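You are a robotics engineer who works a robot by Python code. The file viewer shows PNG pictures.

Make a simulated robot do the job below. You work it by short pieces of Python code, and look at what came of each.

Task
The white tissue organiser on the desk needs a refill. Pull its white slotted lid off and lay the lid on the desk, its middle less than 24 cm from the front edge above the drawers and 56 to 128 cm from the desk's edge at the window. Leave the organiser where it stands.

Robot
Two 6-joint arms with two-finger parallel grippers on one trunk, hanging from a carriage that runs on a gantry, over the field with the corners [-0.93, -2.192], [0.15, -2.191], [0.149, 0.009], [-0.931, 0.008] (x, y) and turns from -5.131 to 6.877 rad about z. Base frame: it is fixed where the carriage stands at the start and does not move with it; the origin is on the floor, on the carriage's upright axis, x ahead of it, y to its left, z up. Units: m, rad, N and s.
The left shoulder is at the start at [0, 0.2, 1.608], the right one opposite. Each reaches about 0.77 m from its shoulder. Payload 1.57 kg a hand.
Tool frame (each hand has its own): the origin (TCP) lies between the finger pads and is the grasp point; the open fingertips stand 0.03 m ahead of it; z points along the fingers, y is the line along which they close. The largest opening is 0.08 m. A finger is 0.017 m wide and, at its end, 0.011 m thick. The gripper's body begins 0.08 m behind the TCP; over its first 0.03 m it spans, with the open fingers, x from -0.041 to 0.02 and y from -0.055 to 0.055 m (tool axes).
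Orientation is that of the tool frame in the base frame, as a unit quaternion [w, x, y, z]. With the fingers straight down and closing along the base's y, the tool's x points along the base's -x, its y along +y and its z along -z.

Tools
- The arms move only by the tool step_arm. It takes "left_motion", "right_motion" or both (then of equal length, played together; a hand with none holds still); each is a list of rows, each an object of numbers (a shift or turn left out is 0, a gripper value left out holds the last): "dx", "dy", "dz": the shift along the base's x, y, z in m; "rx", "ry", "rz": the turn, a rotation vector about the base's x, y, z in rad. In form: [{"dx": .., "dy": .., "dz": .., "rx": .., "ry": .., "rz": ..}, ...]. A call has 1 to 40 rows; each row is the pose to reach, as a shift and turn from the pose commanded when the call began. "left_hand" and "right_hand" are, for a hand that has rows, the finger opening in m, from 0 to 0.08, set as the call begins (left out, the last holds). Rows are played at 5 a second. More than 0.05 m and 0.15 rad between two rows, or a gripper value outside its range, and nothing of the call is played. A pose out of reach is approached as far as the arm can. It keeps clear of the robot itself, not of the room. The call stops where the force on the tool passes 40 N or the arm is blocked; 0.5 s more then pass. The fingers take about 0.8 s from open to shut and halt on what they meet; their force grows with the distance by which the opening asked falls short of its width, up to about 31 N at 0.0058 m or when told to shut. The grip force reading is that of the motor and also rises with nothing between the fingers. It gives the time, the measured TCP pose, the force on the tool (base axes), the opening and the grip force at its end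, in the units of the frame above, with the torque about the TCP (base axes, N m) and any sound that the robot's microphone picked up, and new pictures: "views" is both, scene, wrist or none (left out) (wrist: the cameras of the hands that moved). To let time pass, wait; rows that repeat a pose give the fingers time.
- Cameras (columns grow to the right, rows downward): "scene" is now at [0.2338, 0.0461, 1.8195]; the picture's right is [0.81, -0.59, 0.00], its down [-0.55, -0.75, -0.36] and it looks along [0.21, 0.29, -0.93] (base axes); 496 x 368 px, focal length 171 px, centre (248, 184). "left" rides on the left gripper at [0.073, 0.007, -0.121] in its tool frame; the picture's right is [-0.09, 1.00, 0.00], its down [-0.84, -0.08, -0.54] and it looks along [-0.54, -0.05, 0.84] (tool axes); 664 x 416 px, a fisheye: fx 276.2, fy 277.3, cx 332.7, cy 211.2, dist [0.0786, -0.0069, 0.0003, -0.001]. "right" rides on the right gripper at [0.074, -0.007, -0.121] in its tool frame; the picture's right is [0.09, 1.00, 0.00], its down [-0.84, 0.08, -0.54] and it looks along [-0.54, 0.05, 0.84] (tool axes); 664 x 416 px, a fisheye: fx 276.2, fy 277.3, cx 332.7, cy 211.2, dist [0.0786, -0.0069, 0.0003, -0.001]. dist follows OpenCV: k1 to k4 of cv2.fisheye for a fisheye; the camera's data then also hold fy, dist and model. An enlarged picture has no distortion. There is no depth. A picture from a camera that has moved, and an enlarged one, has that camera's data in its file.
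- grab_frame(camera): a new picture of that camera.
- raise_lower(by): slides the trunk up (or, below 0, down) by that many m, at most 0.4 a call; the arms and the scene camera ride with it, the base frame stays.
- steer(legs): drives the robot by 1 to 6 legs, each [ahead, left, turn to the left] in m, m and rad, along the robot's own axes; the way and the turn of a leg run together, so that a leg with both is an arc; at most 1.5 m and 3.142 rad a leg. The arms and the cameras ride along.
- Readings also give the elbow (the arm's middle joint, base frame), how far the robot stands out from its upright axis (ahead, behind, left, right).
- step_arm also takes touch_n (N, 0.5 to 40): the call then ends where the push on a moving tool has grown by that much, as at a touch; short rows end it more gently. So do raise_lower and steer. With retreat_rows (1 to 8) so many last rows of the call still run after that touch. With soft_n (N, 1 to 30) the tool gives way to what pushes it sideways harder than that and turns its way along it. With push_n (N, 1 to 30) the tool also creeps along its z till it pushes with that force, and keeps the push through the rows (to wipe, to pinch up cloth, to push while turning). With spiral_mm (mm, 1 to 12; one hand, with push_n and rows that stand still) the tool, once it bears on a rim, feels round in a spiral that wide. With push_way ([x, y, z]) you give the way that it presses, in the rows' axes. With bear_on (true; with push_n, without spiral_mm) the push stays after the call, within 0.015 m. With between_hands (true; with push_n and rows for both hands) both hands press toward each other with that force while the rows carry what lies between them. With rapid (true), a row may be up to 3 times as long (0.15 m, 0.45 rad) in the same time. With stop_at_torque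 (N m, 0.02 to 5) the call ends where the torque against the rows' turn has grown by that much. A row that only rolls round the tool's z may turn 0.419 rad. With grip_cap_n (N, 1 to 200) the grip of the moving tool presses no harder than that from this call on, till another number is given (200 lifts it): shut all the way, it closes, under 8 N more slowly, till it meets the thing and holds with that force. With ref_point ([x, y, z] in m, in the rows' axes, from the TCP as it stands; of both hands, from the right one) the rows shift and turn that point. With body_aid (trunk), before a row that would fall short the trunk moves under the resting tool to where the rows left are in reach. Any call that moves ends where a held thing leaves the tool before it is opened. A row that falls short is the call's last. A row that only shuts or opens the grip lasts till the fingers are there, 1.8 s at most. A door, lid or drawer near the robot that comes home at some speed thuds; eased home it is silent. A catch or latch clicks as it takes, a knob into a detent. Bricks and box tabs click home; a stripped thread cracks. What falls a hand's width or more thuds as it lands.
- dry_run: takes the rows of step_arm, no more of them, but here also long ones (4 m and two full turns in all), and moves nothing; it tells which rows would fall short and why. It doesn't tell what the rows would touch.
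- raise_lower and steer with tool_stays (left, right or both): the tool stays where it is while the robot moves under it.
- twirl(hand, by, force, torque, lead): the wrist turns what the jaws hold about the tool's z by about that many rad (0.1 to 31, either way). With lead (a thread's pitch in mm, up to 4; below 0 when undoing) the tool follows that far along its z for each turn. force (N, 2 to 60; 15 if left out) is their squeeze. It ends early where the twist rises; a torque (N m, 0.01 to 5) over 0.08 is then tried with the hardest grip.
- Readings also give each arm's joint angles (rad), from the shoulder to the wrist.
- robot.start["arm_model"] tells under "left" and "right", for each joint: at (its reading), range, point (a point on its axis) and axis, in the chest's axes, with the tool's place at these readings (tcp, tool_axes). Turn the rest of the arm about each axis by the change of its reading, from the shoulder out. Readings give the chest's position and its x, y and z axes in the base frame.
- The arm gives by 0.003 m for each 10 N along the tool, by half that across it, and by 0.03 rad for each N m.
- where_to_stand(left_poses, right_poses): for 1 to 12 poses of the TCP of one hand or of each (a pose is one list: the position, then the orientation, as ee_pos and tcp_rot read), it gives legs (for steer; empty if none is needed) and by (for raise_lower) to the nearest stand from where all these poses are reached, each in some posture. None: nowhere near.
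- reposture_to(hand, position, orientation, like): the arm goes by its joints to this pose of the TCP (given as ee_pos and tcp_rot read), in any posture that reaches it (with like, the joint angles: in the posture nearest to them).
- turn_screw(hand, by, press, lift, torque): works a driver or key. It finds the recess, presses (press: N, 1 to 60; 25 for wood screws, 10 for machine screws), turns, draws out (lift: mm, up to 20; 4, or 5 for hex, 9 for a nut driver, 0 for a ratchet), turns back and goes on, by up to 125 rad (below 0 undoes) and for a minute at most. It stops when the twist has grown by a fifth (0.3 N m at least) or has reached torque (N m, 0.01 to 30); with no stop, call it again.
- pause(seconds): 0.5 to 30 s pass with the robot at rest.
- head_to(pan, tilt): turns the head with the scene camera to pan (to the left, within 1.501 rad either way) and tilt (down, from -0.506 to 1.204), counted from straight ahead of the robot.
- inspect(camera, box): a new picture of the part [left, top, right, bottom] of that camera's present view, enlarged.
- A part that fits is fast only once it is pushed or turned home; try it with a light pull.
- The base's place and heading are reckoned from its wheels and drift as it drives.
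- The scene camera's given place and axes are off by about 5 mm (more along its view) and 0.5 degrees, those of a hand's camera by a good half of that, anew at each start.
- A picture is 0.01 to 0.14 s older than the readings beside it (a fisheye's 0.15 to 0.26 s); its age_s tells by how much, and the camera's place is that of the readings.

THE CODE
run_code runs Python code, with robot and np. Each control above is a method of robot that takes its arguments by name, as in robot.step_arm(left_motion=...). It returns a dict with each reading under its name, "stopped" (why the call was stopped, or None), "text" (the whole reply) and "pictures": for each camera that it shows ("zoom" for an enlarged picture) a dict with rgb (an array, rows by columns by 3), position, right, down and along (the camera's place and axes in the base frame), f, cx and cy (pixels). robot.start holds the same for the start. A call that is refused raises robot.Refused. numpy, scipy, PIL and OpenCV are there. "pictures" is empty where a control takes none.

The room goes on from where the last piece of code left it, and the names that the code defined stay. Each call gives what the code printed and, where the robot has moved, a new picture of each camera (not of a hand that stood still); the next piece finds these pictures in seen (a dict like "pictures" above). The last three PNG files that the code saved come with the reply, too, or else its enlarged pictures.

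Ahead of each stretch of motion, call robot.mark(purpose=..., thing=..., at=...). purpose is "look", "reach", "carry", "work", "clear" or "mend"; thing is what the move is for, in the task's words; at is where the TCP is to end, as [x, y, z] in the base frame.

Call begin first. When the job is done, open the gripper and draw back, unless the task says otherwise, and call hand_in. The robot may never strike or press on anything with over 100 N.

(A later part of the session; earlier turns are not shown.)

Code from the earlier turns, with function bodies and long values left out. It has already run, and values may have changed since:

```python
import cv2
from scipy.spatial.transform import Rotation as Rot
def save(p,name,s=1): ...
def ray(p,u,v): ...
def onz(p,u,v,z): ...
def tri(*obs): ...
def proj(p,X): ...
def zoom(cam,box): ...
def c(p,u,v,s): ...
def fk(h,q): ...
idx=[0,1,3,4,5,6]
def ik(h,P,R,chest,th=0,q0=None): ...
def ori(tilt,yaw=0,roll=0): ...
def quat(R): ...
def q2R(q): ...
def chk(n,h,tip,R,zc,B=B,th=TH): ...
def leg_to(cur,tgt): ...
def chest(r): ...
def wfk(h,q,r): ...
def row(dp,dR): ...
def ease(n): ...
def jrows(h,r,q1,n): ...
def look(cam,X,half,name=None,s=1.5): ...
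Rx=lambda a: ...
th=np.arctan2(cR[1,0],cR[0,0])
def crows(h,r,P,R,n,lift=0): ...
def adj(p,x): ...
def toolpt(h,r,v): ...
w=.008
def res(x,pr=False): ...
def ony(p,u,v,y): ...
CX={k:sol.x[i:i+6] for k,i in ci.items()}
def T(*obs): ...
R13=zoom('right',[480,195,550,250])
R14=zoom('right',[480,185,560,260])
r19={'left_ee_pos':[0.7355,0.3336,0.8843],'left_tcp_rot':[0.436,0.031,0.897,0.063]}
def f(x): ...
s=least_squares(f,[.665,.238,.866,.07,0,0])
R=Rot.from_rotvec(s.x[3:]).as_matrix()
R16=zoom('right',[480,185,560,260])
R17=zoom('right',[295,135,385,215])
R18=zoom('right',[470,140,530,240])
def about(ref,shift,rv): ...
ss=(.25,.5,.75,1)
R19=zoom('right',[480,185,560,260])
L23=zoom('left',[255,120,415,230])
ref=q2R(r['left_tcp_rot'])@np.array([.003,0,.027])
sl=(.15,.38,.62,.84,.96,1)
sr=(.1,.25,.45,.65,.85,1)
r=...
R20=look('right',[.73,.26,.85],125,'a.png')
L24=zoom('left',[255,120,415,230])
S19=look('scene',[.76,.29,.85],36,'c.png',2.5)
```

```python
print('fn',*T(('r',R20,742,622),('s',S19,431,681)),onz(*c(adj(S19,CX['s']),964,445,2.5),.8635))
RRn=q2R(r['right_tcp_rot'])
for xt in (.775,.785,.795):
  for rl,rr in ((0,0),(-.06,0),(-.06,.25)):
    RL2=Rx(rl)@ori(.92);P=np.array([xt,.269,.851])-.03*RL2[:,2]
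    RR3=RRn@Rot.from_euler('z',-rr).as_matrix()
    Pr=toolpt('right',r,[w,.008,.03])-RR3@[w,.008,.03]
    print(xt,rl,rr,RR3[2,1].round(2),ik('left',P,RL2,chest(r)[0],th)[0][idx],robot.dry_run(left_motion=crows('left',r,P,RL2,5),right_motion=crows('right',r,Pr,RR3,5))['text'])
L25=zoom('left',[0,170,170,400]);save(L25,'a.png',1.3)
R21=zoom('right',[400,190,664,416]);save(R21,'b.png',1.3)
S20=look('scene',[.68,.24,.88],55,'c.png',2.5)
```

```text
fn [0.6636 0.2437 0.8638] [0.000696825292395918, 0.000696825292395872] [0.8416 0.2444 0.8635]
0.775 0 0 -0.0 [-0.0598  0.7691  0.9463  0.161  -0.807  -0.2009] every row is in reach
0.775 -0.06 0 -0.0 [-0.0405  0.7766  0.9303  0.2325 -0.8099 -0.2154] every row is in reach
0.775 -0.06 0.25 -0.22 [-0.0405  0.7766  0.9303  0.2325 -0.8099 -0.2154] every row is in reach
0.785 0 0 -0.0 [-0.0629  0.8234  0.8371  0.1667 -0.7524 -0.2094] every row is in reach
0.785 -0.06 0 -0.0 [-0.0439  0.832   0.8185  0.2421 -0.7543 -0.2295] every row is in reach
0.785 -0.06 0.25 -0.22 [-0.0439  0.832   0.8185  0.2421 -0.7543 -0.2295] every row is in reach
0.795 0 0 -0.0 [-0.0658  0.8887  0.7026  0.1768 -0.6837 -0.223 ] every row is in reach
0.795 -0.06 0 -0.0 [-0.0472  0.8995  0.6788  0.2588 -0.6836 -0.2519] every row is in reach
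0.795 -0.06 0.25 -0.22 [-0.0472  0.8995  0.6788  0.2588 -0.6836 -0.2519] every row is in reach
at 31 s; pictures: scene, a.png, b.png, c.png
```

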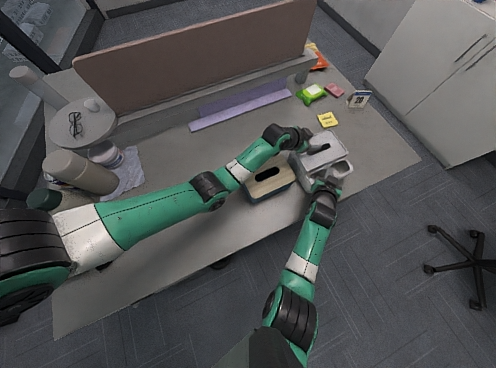

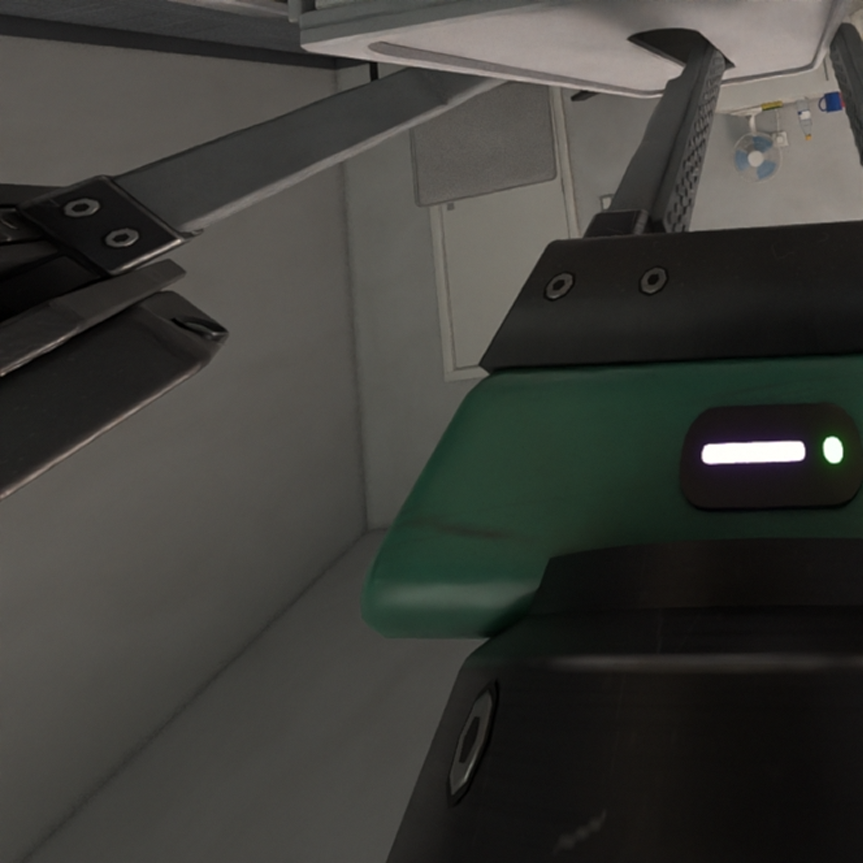

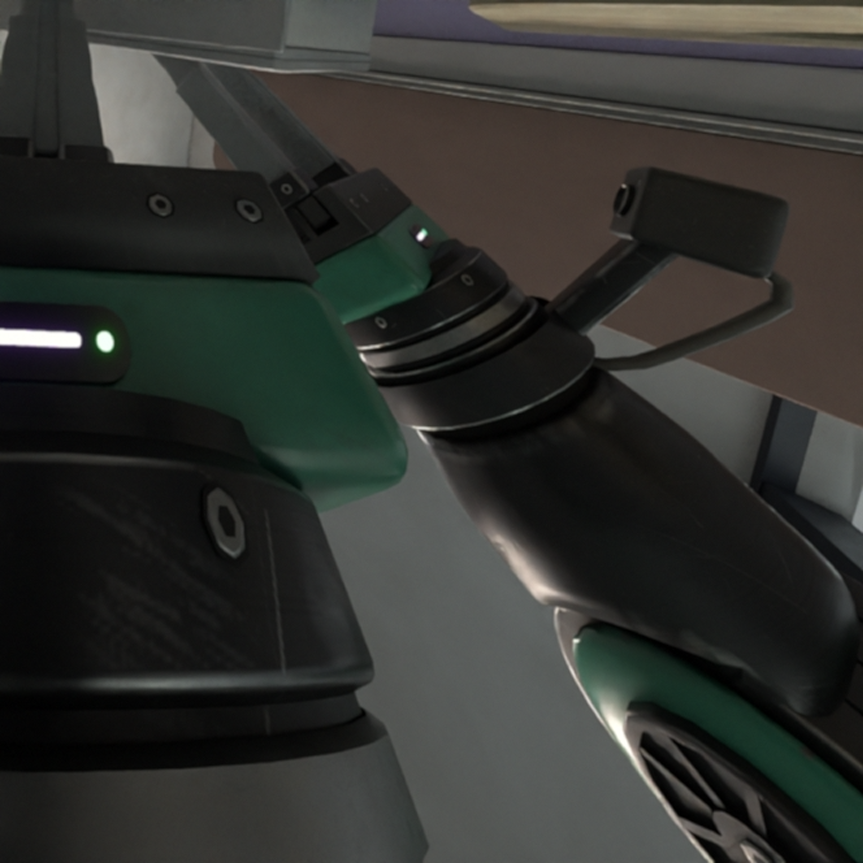

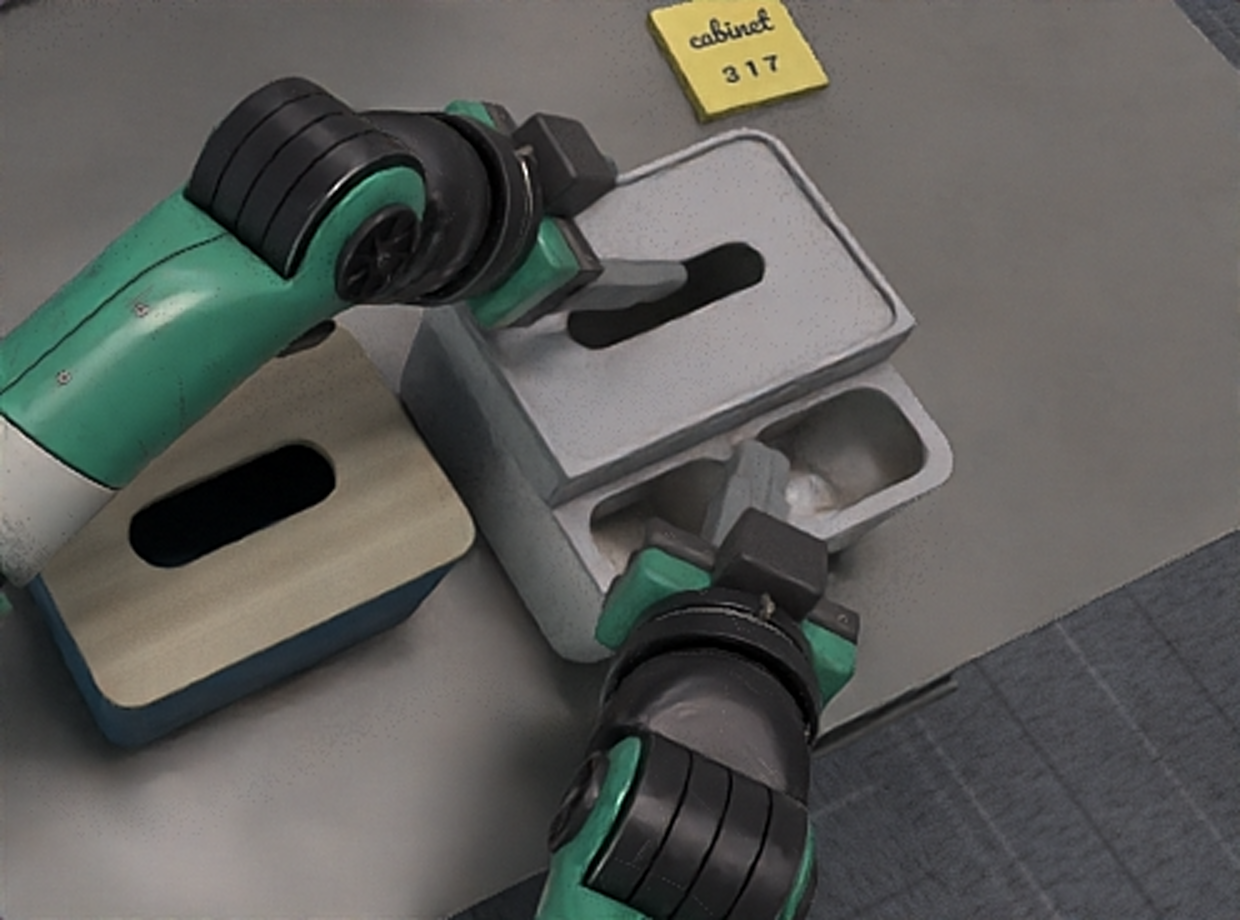

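```python
from scipy.spatial import cKDTree
def box(x,y,z,d=.003):
    g=np.meshgrid(*[np.linspace(a,b,max(2,int(abs(b-a)/d)+1)) for a,b in (x,y,z)]);return np.stack([a.ravel() for a in g],1)
def hand(g):
    F=[];Bd=[]
    for sg in (1,-1):
        F+=[box((-.0085,.0085),(sg*g/2,sg*(g/2+.011)),(.01,.03)),box((-.009,.009),(sg*g/2,sg*(g/2+.015)),(-.06,.01)),box((-.012,.012),(sg*g/2,sg*(g/2+.016)),(-.08,-.06))]
    Bd+=[box((-.02,.02),(-.05,.05),(-.125,-.08),.005),box((-.045,-.02),(-.018,.018),(-.125,-.08),.005)]
    cyl=box((-.042,.042),(-.042,.042),(-.23,-.125),.005);Bd.append(cyl[np.hypot(cyl[:,0],cyl[:,1])<.043])
    Bd.append(box((.06,.11),(-.02,.02),(-.165,-.113),.005))
    return np.vstack(F),np.vstack(Bd)
def gap(PL,RL_,g,PR,RR_):
    Lf,Lb=[a@RL_.T+PL for a in hand(g)];Rf,Rb=[a@RR_.T+PR for a in hand(0)]
    return [round(float(cKDTree(a).query(b)[0].min()),4) for a,b in ((Rf,Lf),(Rb,Lf),(Rf,Lb),(Rb,Lb))]
for xt in (.775,.785,.795):
  for rl in (0,-.06):
    RL2=Rx(rl)@ori(.92);P=np.array([xt,.269,.851])-.03*RL2[:,2]
    print(xt,rl,'open',gap(P,RL2,.062,np.array(r['right_ee_pos']),RRn),'pressing',gap(P,RL2,.049,np.array([.7404,.2139,.8555]),q2R([0.501,-0.26,0.81,0.16])))
```

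```text
0.775 0 open [0.0037, 0.028, 0.0286, 0.0086] pressing [0.0011, 0.0222, 0.0269, 0.0036]
0.775 -0.06 open [0.006, 0.0297, 0.0323, 0.0132] pressing [0.0018, 0.0242, 0.0304, 0.0071]
0.785 0 open [0.0076, 0.036, 0.0272, 0.0132] pressing [0.0047, 0.0303, 0.0228, 0.0092]
0.785 -0.06 open [0.01, 0.0378, 0.031, 0.0174] pressing [0.0064, 0.0324, 0.0268, 0.0128]
0.795 0 open [0.0131, 0.0423, 0.0256, 0.0185] pressing [0.0083, 0.0382, 0.0222, 0.0144]
0.795 -0.06 open [0.0154, 0.0439, 0.0299, 0.0227] pressing [0.0104, 0.0405, 0.0262, 0.0184]
at 31 s; pictures: none, as the robot has not moved
```

```python
RL2=Rx(-.06)@ori(.92)
P=np.array([.783,.268,.882])-.03*RL2[:,2]
p0=np.array(r['left_ee_pos'])+[0,-.001,-.002];R0=Rx(.095)@ori(.92);rv=Rot.from_matrix(RL2@R0.T).as_rotvec();D=P-p0;print(D,rv)
ml=[row(np.array([D[0]*k,D[1]*k,z]),Rot.from_rotvec(rv*k).as_matrix()) for k,z in [(0,0),(0,.001),(0,.009),(.02,.019),(.15,.025),(.45,.027),(.75,.026),(.94,D[2]+.001),(1,D[2])]]
d=robot.dry_run(left_motion=ml)['text'];print(d)
if 'every row' in d:
    robot.mark(purpose='mend',thing='white slotted lid (grip it anew at its front)',at=[.764,.269,.869])
    r=robot.step_arm(left_motion=ml,left_hand=.062);print(r['text']);print('tip',toolpt('right',r,[w,0,.03]))
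    L26=look('left',[.73,.28,.857],125,'a.png')
    R22=look('right',[.73,.26,.86],125,'b.png')
    S21=look('scene',[.76,.29,.85],36,'c.png',2.5)
```

```text
[ 0.0238 -0.068   0.0231] [-0.155  0.     0.   ]
every row is in reach
t: 34.7
left_ee_pos: [0.7593, 0.2688, 0.898]
left_tcp_rot: [0.443, -0.014, 0.896, -0.026]
left_ft_force: [-0.6, -0.1, 0.0]
left_moment: [-0.01, -0.04, 0.06]
left_gripper_width: 0.0624
left_gripper_force: 0.1
left_joint angles: [-0.045, 0.82, 0.0, 0.967, 0.211, -0.888, -0.185]
left_elbow: [0.3458, 0.2349, 1.0162]
right_ee_pos: [0.733, 0.205, 0.8557]
right_tcp_rot: [0.487, -0.263, 0.818, 0.155]
right_ft_force: [-0.4, 0.5, 7.3]
right_moment: [0.06, -0.12, -0.01]
right_gripper_width: 0.0002
right_gripper_force: 24.5
right_joint angles: [-0.424, 0.838, 0.0, 0.628, -0.026, -0.393, 0.026]
right_elbow: [0.3858, -0.0432, 1.0201]
left joints allow a turn about the tool's z of: [2.793, -3.142]
trunk travel left (down, up): [-0.199, 0.437]
robot x, y, heading: [0.1459, 0.0052, 0.207]
stands out: [0.691, 0.094, 0.266, 0.283]
chest position: [0.146, 0.0047, 1.1992]
chest axes: [[0.9789, 0.2044, 0.0005], [-0.2044, 0.9789, 0.0], [-0.0004, -0.0001, 1.0]]
head pan, tilt: [0.939, 1.201]
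tip [0.7514 0.2181 0.8343]
at 35 s; pictures: scene, left, a.png, b.png, c.png
```

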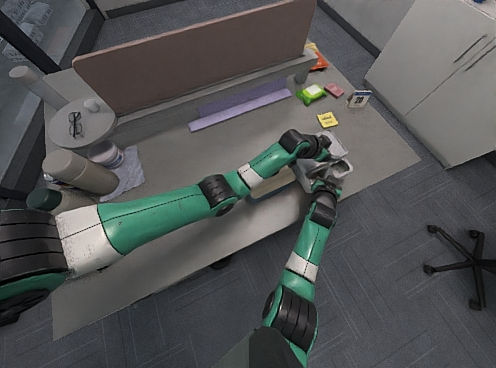

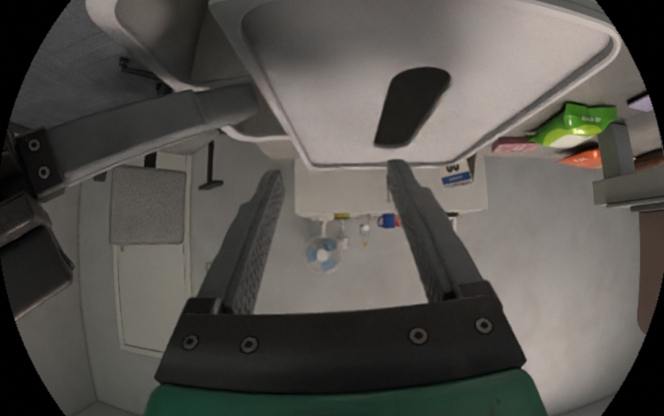

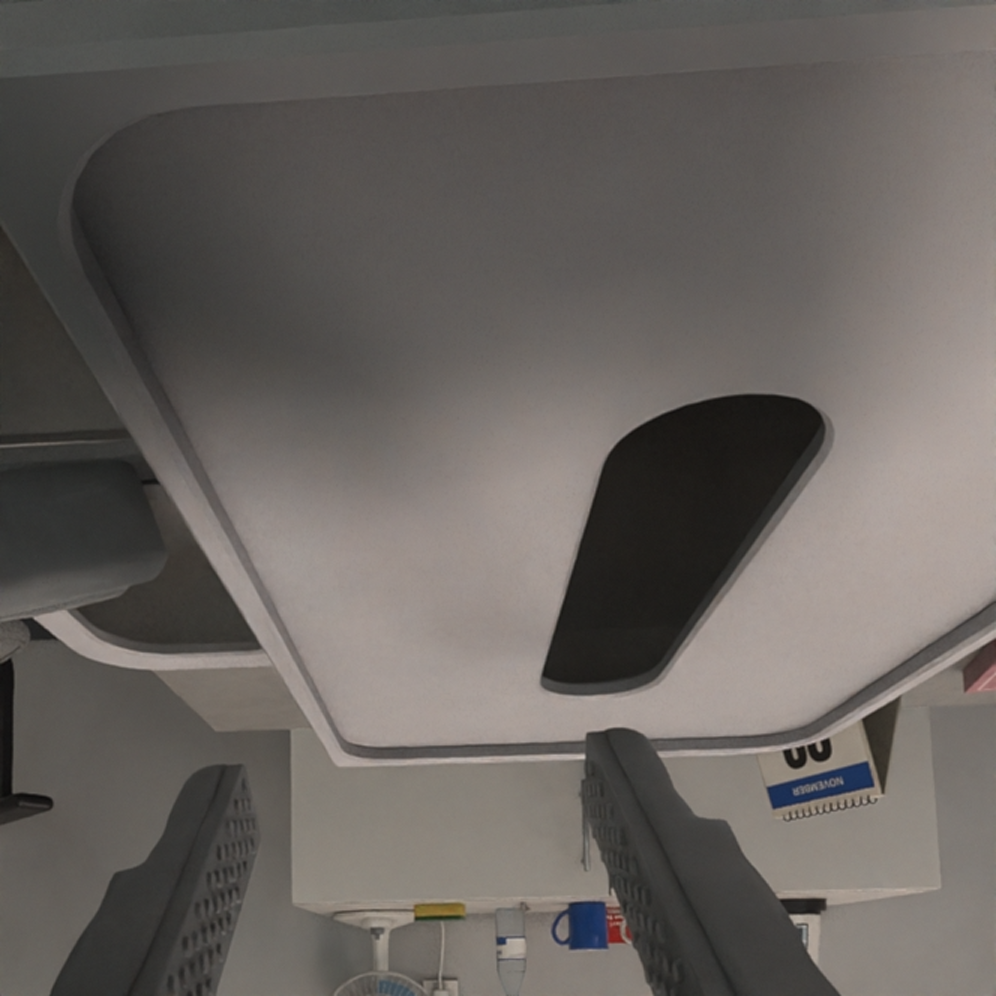

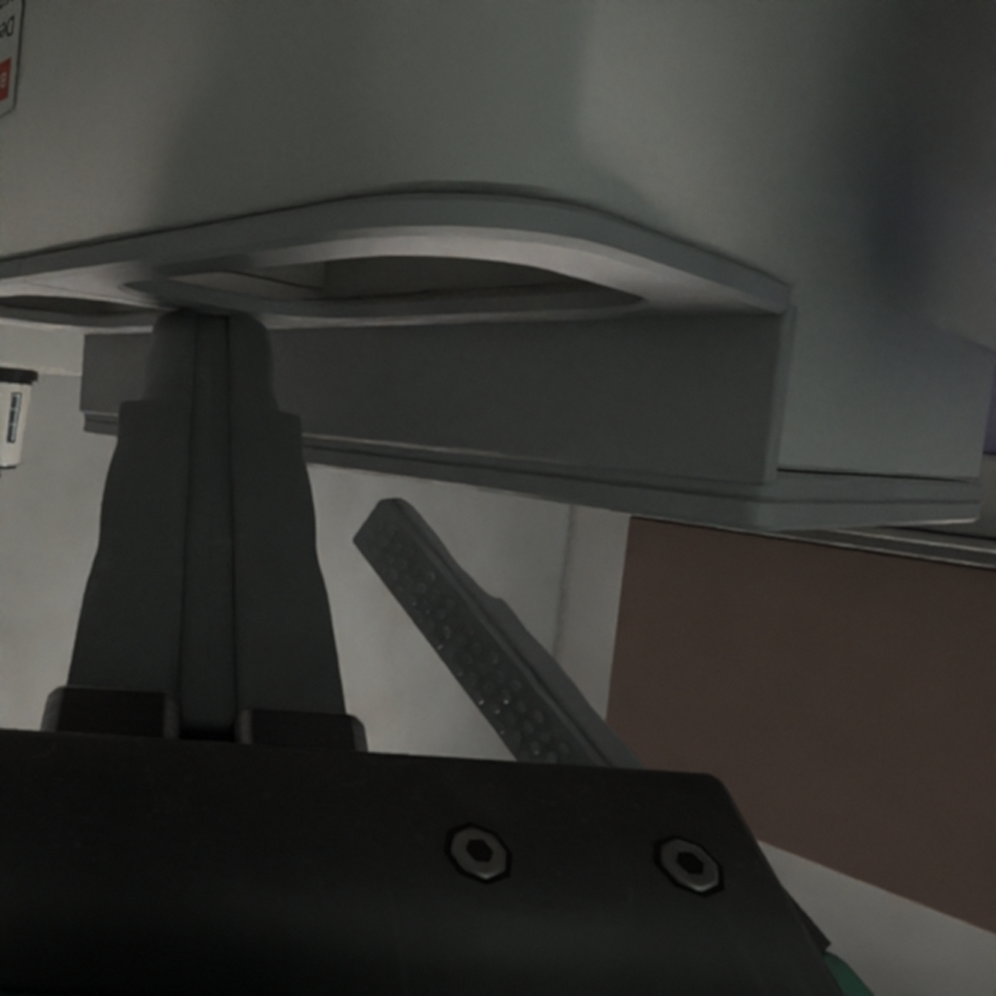

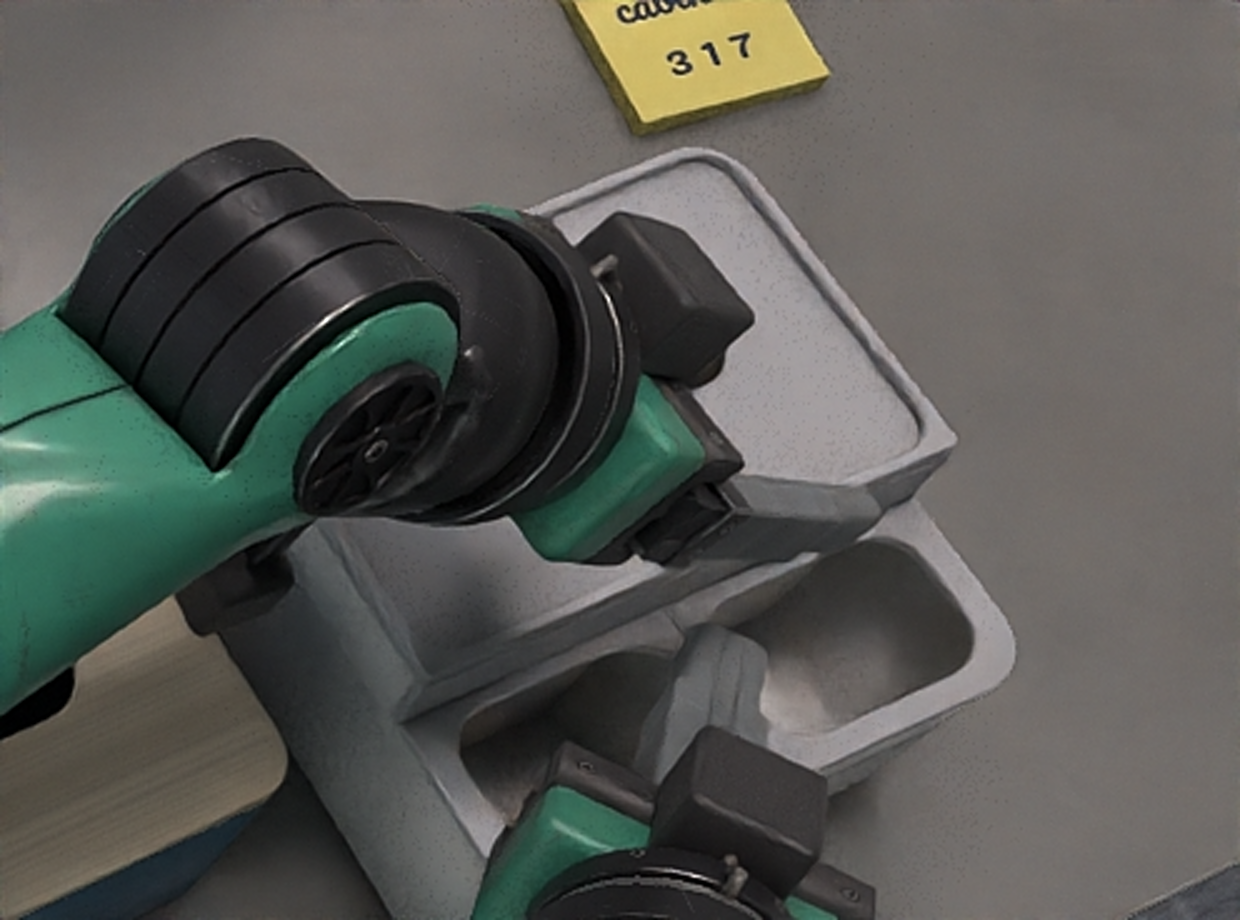

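```python
A=adj(L26,CX['l'])
fe=[onz(*c(A,u,v,1.5),.8615) for u,v in [(2,226),(160,484),(337,765)]];sf=[onz(*c(A,u,v,1.5),.8572) for u,v in [(605,465),(572,580),(541,682)]]
print(fe,sf,[onz(*c(A,u,v,1.5),.8572) for u,v in [(824,440),(664,676),(596,696)]])
ya=fe[1][1]*.4+fe[2][1]*.6-.0018;ys=sf[2][1];yc=(ya+ys)/2;print(ya,ys,yc)
P=np.array([.787,yc,.8515])-.03*RL2[:,2]
print(P,gap(P,RL2,.062,np.array(r['right_ee_pos']),q2R(r['right_tcp_rot'])))
if abs(yc-.268)<.004:
    D=P-np.array(r['left_ee_pos'])
    robot.mark(purpose='reach',thing='white slotted lid',at=[float(a) for a in P])
    r=robot.step_arm(left_motion=[row(D*k,np.eye(3)) for k in ease(6)],touch_n=6);print(r['text'])
    L27=look('left',[.75,.27,.857],125,'a.png')
    R23=look('right',[.73,.26,.86],125,'b.png')
    S22=look('scene',[.74,.26,.86],36,'c.png',2.5)
```

```text
[array([0.6729, 0.2463, 0.8615]), array([0.7055, 0.2461, 0.8615]), array([0.8396, 0.2465, 0.8615])] [array([0.7132, 0.2947, 0.8572]), array([0.743 , 0.2949, 0.8572]), array([0.7901, 0.2949, 0.8572])] [array([0.7104, 0.3178, 0.8572]), array([0.7889, 0.3191, 0.8572]), array([0.8008, 0.3075, 0.8572])]
0.2445624457788674 0.2948585828208284 0.2697105142998479
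[0.7631 0.2708 0.8696] [0.0126, 0.0399, 0.0337, 0.0202]
t: 36.4
left_ee_pos: [0.7617, 0.2702, 0.8715]
left_tcp_rot: [0.443, -0.014, 0.896, -0.026]
left_ft_force: [0.0, 0.7, -1.0]
left_moment: [-0.02, 0.0, -0.04]
left_gripper_width: 0.0624
left_gripper_force: 0.0
left_joint angles: [-0.042, 0.836, 0.0, 0.817, 0.241, -0.757, -0.229]
left_elbow: [0.3484, 0.2423, 1.0201]
right_ee_pos: [0.733, 0.205, 0.8557]
right_tcp_rot: [0.487, -0.263, 0.818, 0.155]
right_ft_force: [-0.1, 0.3, 6.2]
right_moment: [0.07, -0.15, 0.02]
right_gripper_width: 0.0002
right_gripper_force: 24.3
right_joint angles: [-0.424, 0.838, 0.0, 0.628, -0.026, -0.393, 0.026]
right_elbow: [0.3858, -0.0432, 1.0201]
left joints allow a turn about the tool's z of: [2.793, -3.142]
trunk travel left (down, up): [-0.199, 0.437]
robot x, y, heading: [0.1459, 0.0052, 0.207]
stands out: [0.694, 0.094, 0.265, 0.283]
chest position: [0.146, 0.0047, 1.1992]
chest axes: [[0.9789, 0.2044, 0.0005], [-0.2044, 0.9789, 0.0001], [-0.0004, -0.0001, 1.0]]
head pan, tilt: [0.939, 1.201]
at 36 s; pictures: scene, left, a.png, b.png, c.png
```

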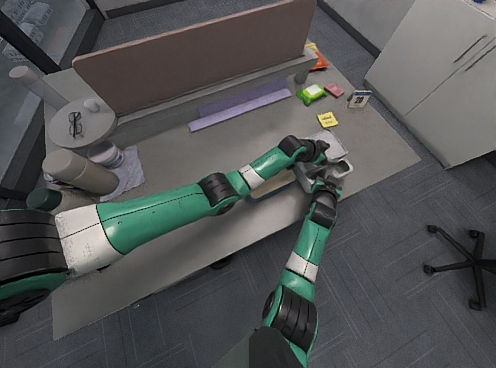

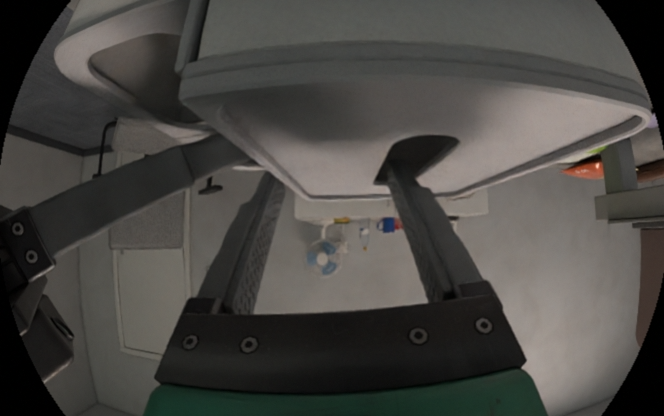

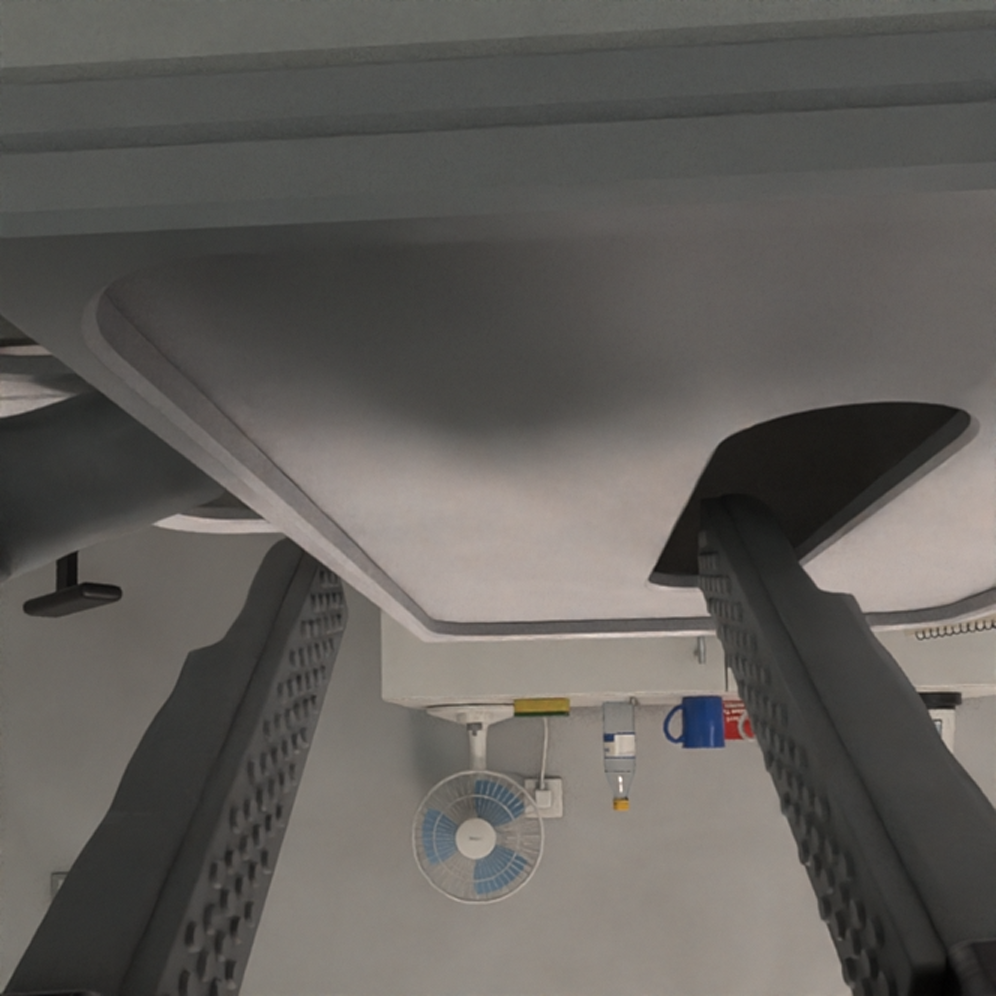

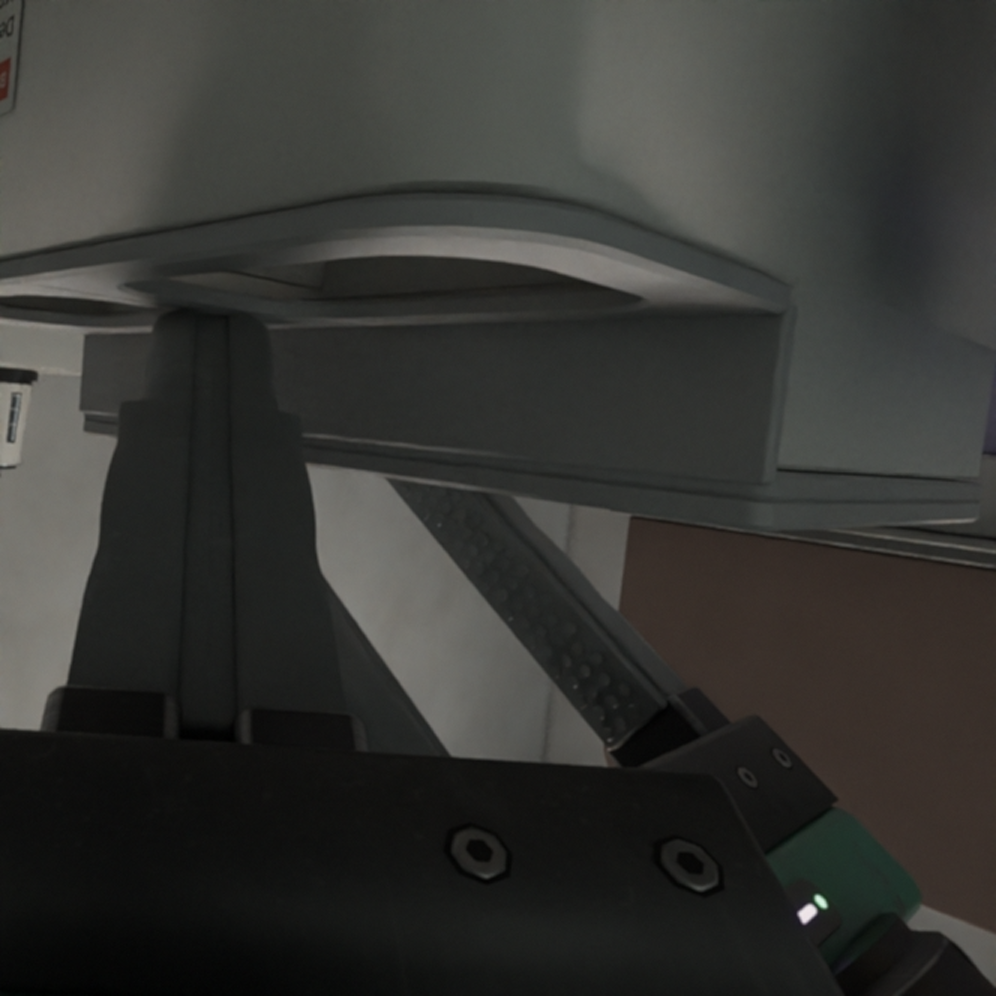

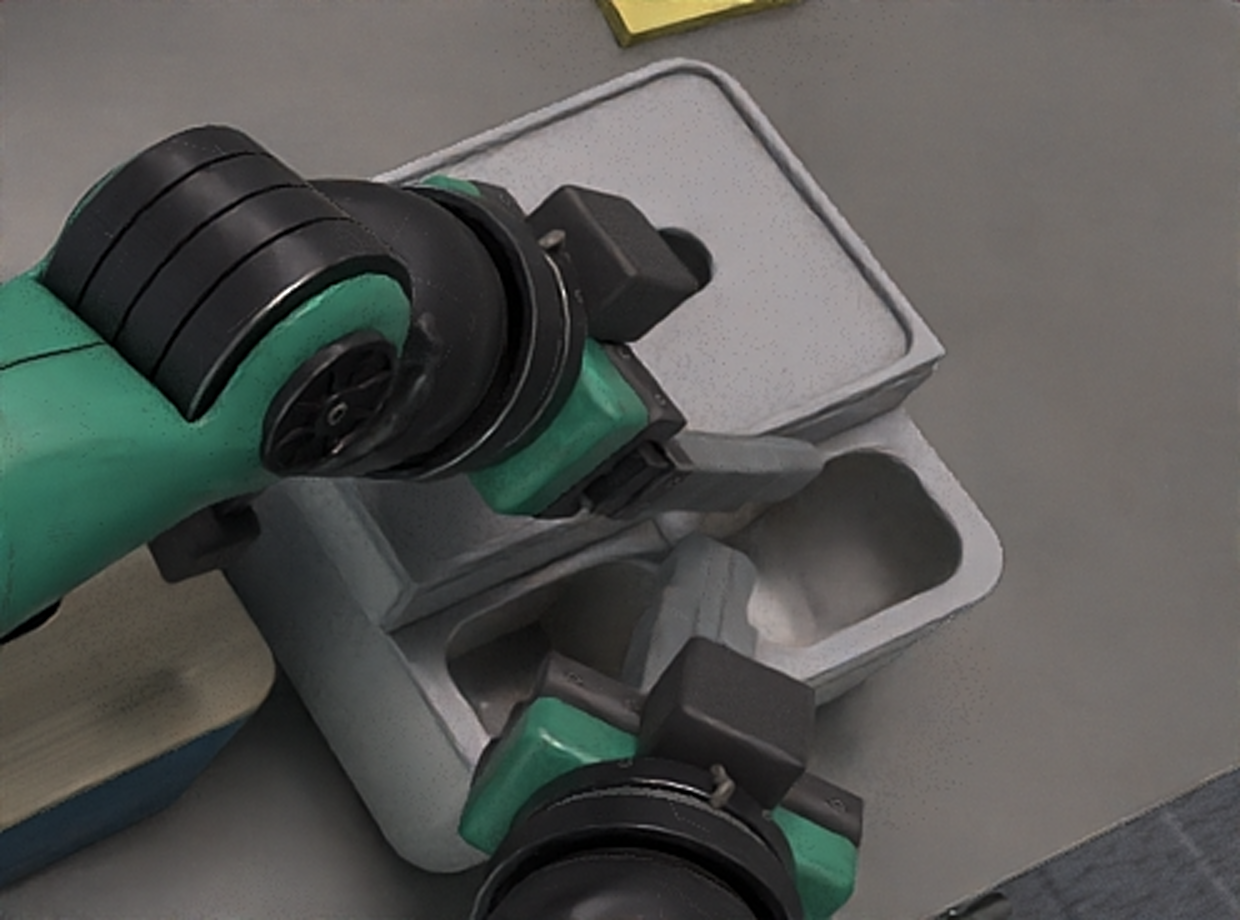

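```python
robot.mark(purpose='work',thing='tissue organiser (hold it down)',at=[.736,.209,.855])
r=robot.step_arm(right_motion=[dict(dx=-.001,dy=.001,dz=-.002),dict(dx=-.001,dy=.001,dz=-.004),dict(dx=-.001,dy=.001,dz=-.005)],push_n=30,push_way=[0,0,-1],bear_on=True);print(r['text'])
tip=toolpt('right',r,[w,0,.03]);print('tip',tip)
if not r['stopped'] and r['right_ft_force'][2]>22 and tip[2]>.829 and tip[1]<.227:
    robot.mark(purpose='reach',thing='white slotted lid',at=[.762,.2705,.8695])
    r=robot.step_arm(left_motion=[dict(dz=-.001)],left_hand=0.0);print(r['text']);rG=r
    if .046<r['left_gripper_width']<.053:
        robot.mark(purpose='work',thing='white slotted lid (pull it off)',at=[.762,.2705,.8885])
        r=robot.step_arm(left_motion=[dict(dz=z,dy=z*.05) for z in (.003,.006,.009,.012,.015,.0175,.020)]);print(r['text'])
L28=look('left',[.75,.27,.857],125,'a.png')
R24=look('right',[.73,.26,.86],125,'b.png')
S23=look('scene',[.74,.26,.86],36,'c.png',2.5)
```

```text
t: 37.7
left_ee_pos: [0.7644, 0.2719, 0.8711]
left_tcp_rot: [0.444, -0.014, 0.896, -0.026]
left_ft_force: [-0.1, -0.2, 0.5]
left_moment: [-0.01, -0.01, 0.01]
left_gripper_width: 0.0624
left_gripper_force: 0.1
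left_joint angles: [-0.044, 0.836, 0.0, 0.813, 0.241, -0.756, -0.229]
left_elbow: [0.3496, 0.2386, 1.0206]
right_ee_pos: [0.7399, 0.2111, 0.8539]
right_tcp_rot: [0.504, -0.26, 0.807, 0.162]
right_ft_force: [0.4, 0.6, 29.2]
right_still pressing with: 30
right_moment: [0.4, -0.57, 0.0]
right_gripper_width: 0.0002
right_gripper_force: 23.8
right_joint angles: [-0.428, 0.887, 0.0, 0.48, -0.051, -0.253, 0.054]
right_elbow: [0.3919, -0.0402, 1.0306]
right joints allow a turn about the tool's z of: [2.967, -3.316]
trunk travel left (down, up): [-0.199, 0.437]
robot x, y, heading: [0.1459, 0.0052, 0.207]
stands out: [0.697, 0.094, 0.266, 0.283]
chest position: [0.1479, 0.0052, 1.1979]
chest axes: [[0.9789, 0.2044, 0.0021], [-0.2044, 0.9789, 0.0003], [-0.002, -0.0007, 1.0]]
head pan, tilt: [0.939, 1.201]
tip [0.7589 0.2248 0.8335]
t: 38.8
left_ee_pos: [0.7635, 0.2699, 0.8704]
left_tcp_rot: [0.445, -0.012, 0.895, -0.029]
left_ft_force: [-0.9, -3.8, 2.8]
left_moment: [0.02, 0.18, 0.06]
left_gripper_width: 0.0488
left_gripper_force: 30.8
left_joint angles: [-0.044, 0.836, 0.0, 0.813, 0.246, -0.752, -0.232]
left_elbow: [0.3474, 0.2403, 1.0204]
right_ee_pos: [0.7402, 0.2107, 0.8538]
right_tcp_rot: [0.506, -0.26, 0.807, 0.161]
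right_ft_force: [-1.0, -0.2, 30.7]
right_still pressing with: 30
right_moment: [0.44, -0.57, 0.01]
right_gripper_width: 0.0002
right_gripper_force: 24.4
right_joint angles: [-0.428, 0.892, 0.0, 0.464, -0.052, -0.239, 0.056]
right_elbow: [0.3914, -0.0373, 1.0343]
left joints allow a turn about the tool's z of: [2.793, -3.142]
trunk travel left (down, up): [-0.199, 0.437]
robot x, y, heading: [0.1459, 0.0052, 0.207]
stands out: [0.695, 0.094, 0.265, 0.283]
chest position: [0.1467, 0.0046, 1.1987]
chest axes: [[0.9789, 0.2043, 0.002], [-0.2043, 0.9789, -0.0003], [-0.002, -0.0001, 1.0]]
head pan, tilt: [0.939, 1.201]
t: 41.1
left_ee_pos: [0.7596, 0.2703, 0.88]
left_tcp_rot: [0.433, -0.014, 0.901, -0.025]
left_ft_force: [-1.5, -5.3, -23.1]
left_moment: [0.22, 0.41, 0.19]
left_gripper_width: 0.0484
left_gripper_force: 30.2
left_joint angles: [-0.045, 0.84, 0.0, 0.867, 0.216, -0.829, -0.202]
left_elbow: [0.3482, 0.2413, 1.0218]
right_ee_pos: [0.7387, 0.2109, 0.8562]
right_tcp_rot: [0.505, -0.258, 0.807, 0.163]
right_ft_force: [3.9, 3.6, 28.3]
right_still pressing with: 30
right_moment: [0.6, -0.54, -0.03]
right_gripper_width: 0.0002
right_gripper_force: 24.2
right_joint angles: [-0.428, 0.883, 0.0, 0.496, -0.042, -0.26, 0.049]
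right_elbow: [0.3923, -0.0378, 1.0348]
left joints allow a turn about the tool's z of: [2.793, -3.142]
trunk travel left (down, up): [-0.199, 0.437]
robot x, y, heading: [0.1459, 0.0052, 0.207]
stands out: [0.691, 0.094, 0.265, 0.283]
chest position: [0.146, 0.0052, 1.1981]
chest axes: [[0.9789, 0.2044, 0.0006], [-0.2044, 0.9789, -0.0002], [-0.0007, 0.0001, 1.0]]
head pan, tilt: [0.939, 1.201]
at 41 s; pictures: scene, right, left, a.png, b.png, c.png
```

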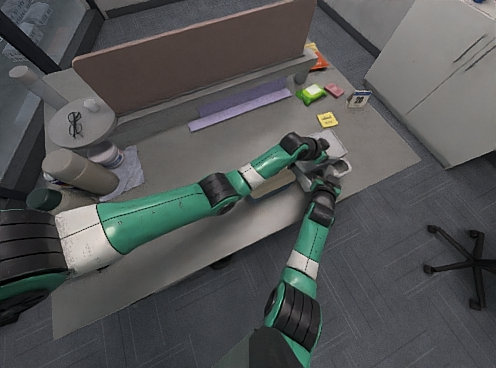

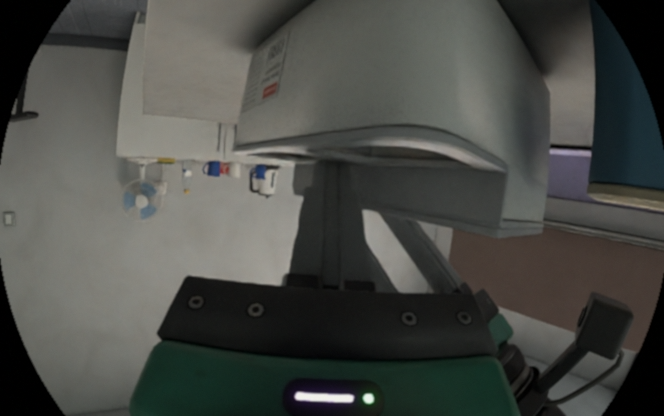

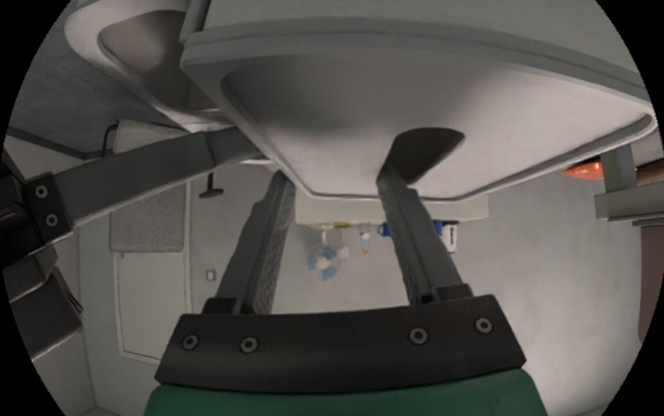

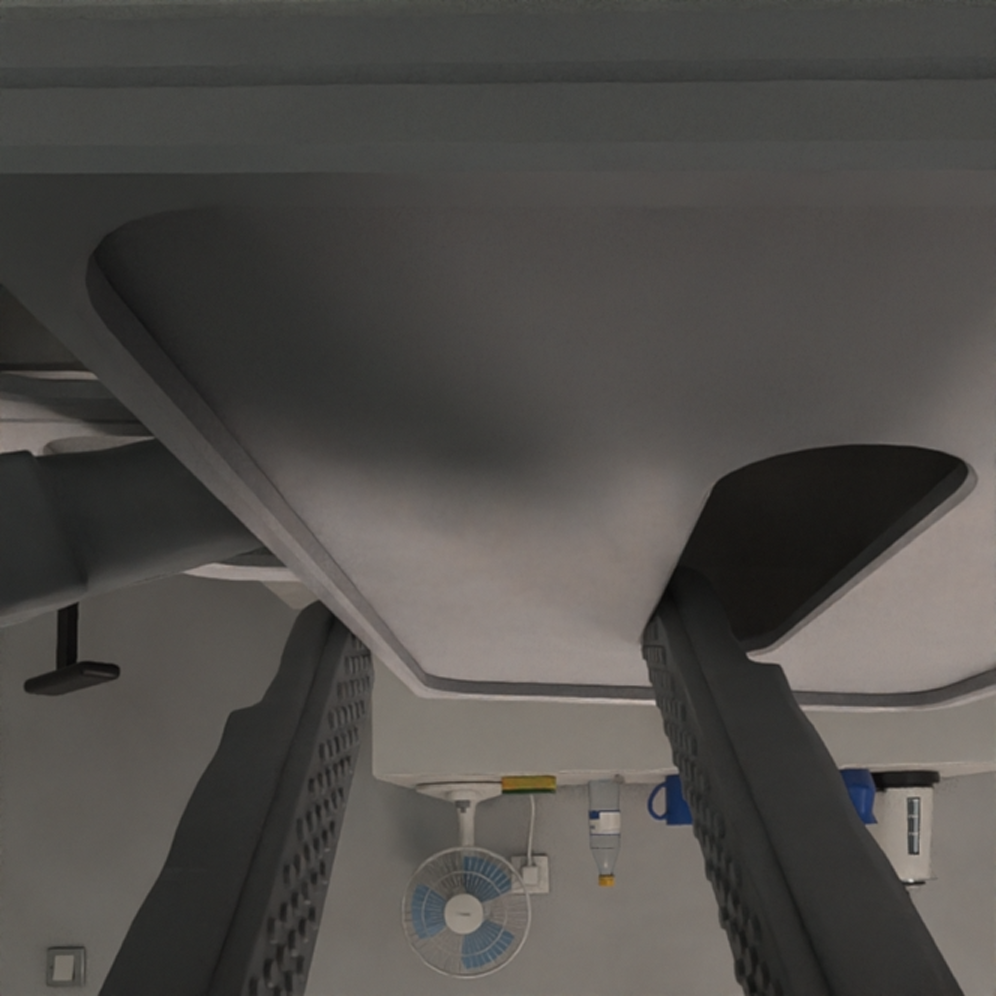

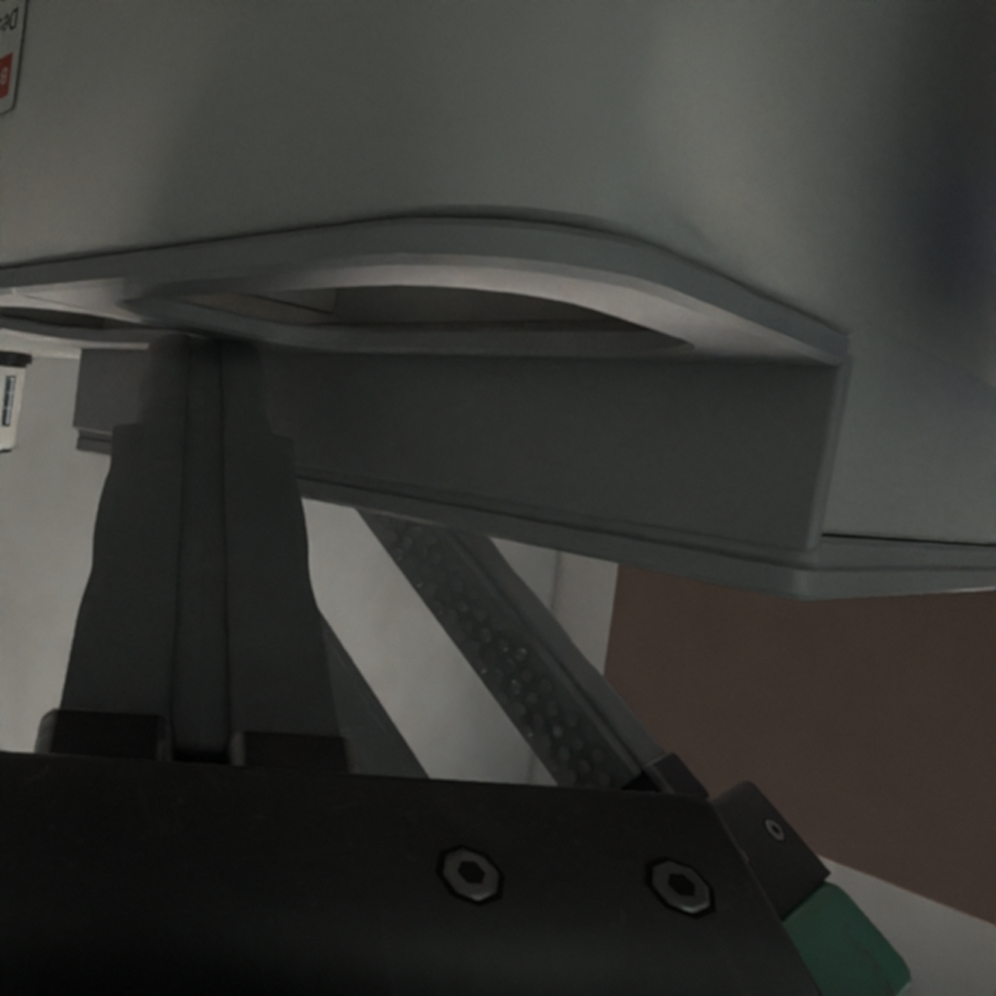

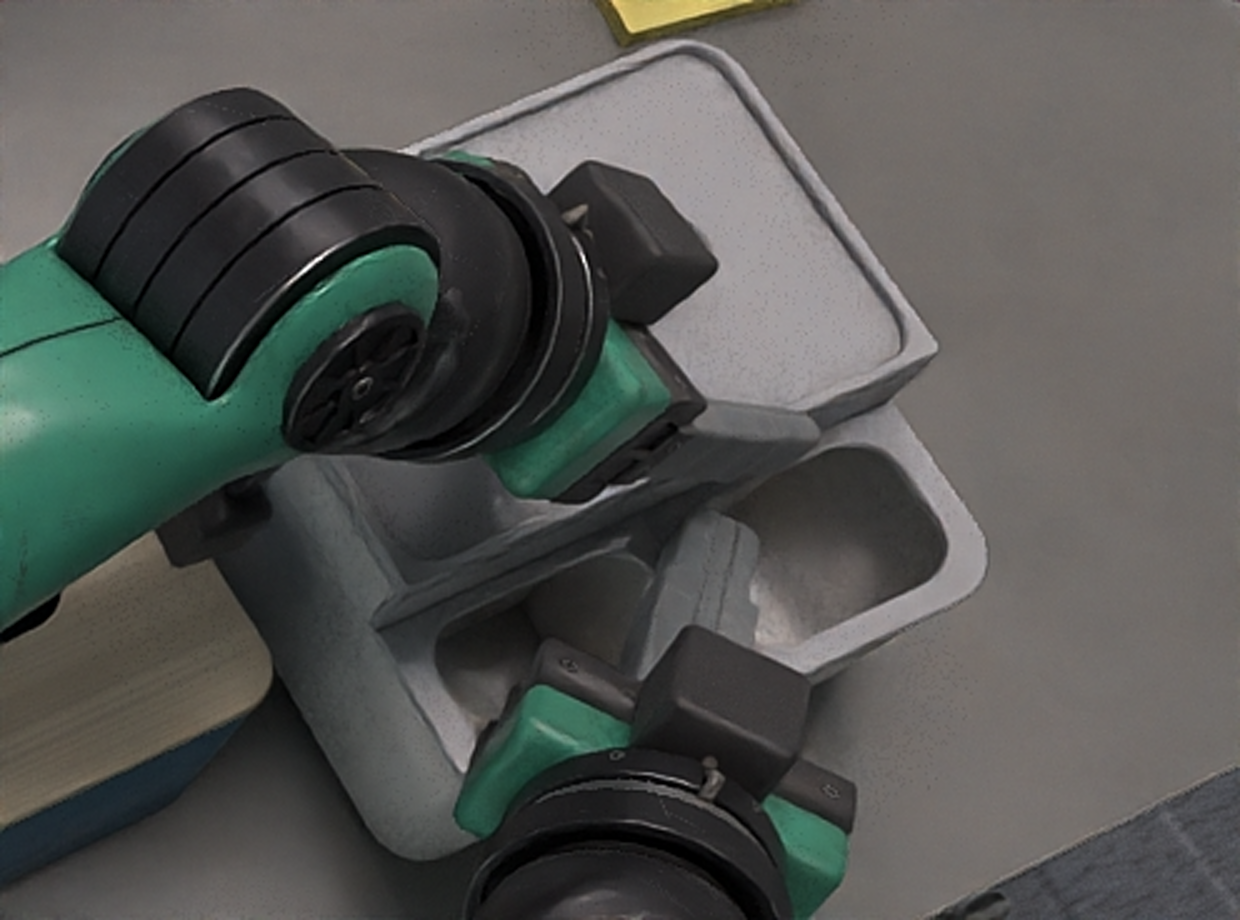

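```python
R25=zoom('right',[484,185,564,260]);save(R25,'a.png',1.5)
def crop(p,u,v,hw,hh,k,g=1.8):
    u=int(u/1.5);v=int(v/1.5);im=p['rgb'][v-hh:v+hh,u-hw:u+hw]
    return np.clip(cv2.resize(im,None,fx=k,fy=k,interpolation=cv2.INTER_CUBIC)*g,0,255).astype(np.uint8)
top=np.hstack([crop(p,u,v,35,60,4) for p,u,v in [(R13,790,545),(R14,655,540),(R16,645,552),(R19,630,557)]])
bot=np.hstack([crop(p,u,v,35,80,4) for p,u,v in [(R13,175,525),(R14,150,525),(R16,150,530),(R19,152,534)]])
save(np.vstack([top,bot]),'b.png')
R26=zoom('right',[280,155,330,205]);save(np.clip(R26['rgb']*1.8,0,255).astype(np.uint8),'c.png',1.5)
print([p['f'] for p in (R13,R14,R16,R19,R25)])
```

```text
[1792.8, 1518.1, 1518.1, 1518.1, 1490.7]
at 41 s; pictures: a.png, b.png, c.png
```

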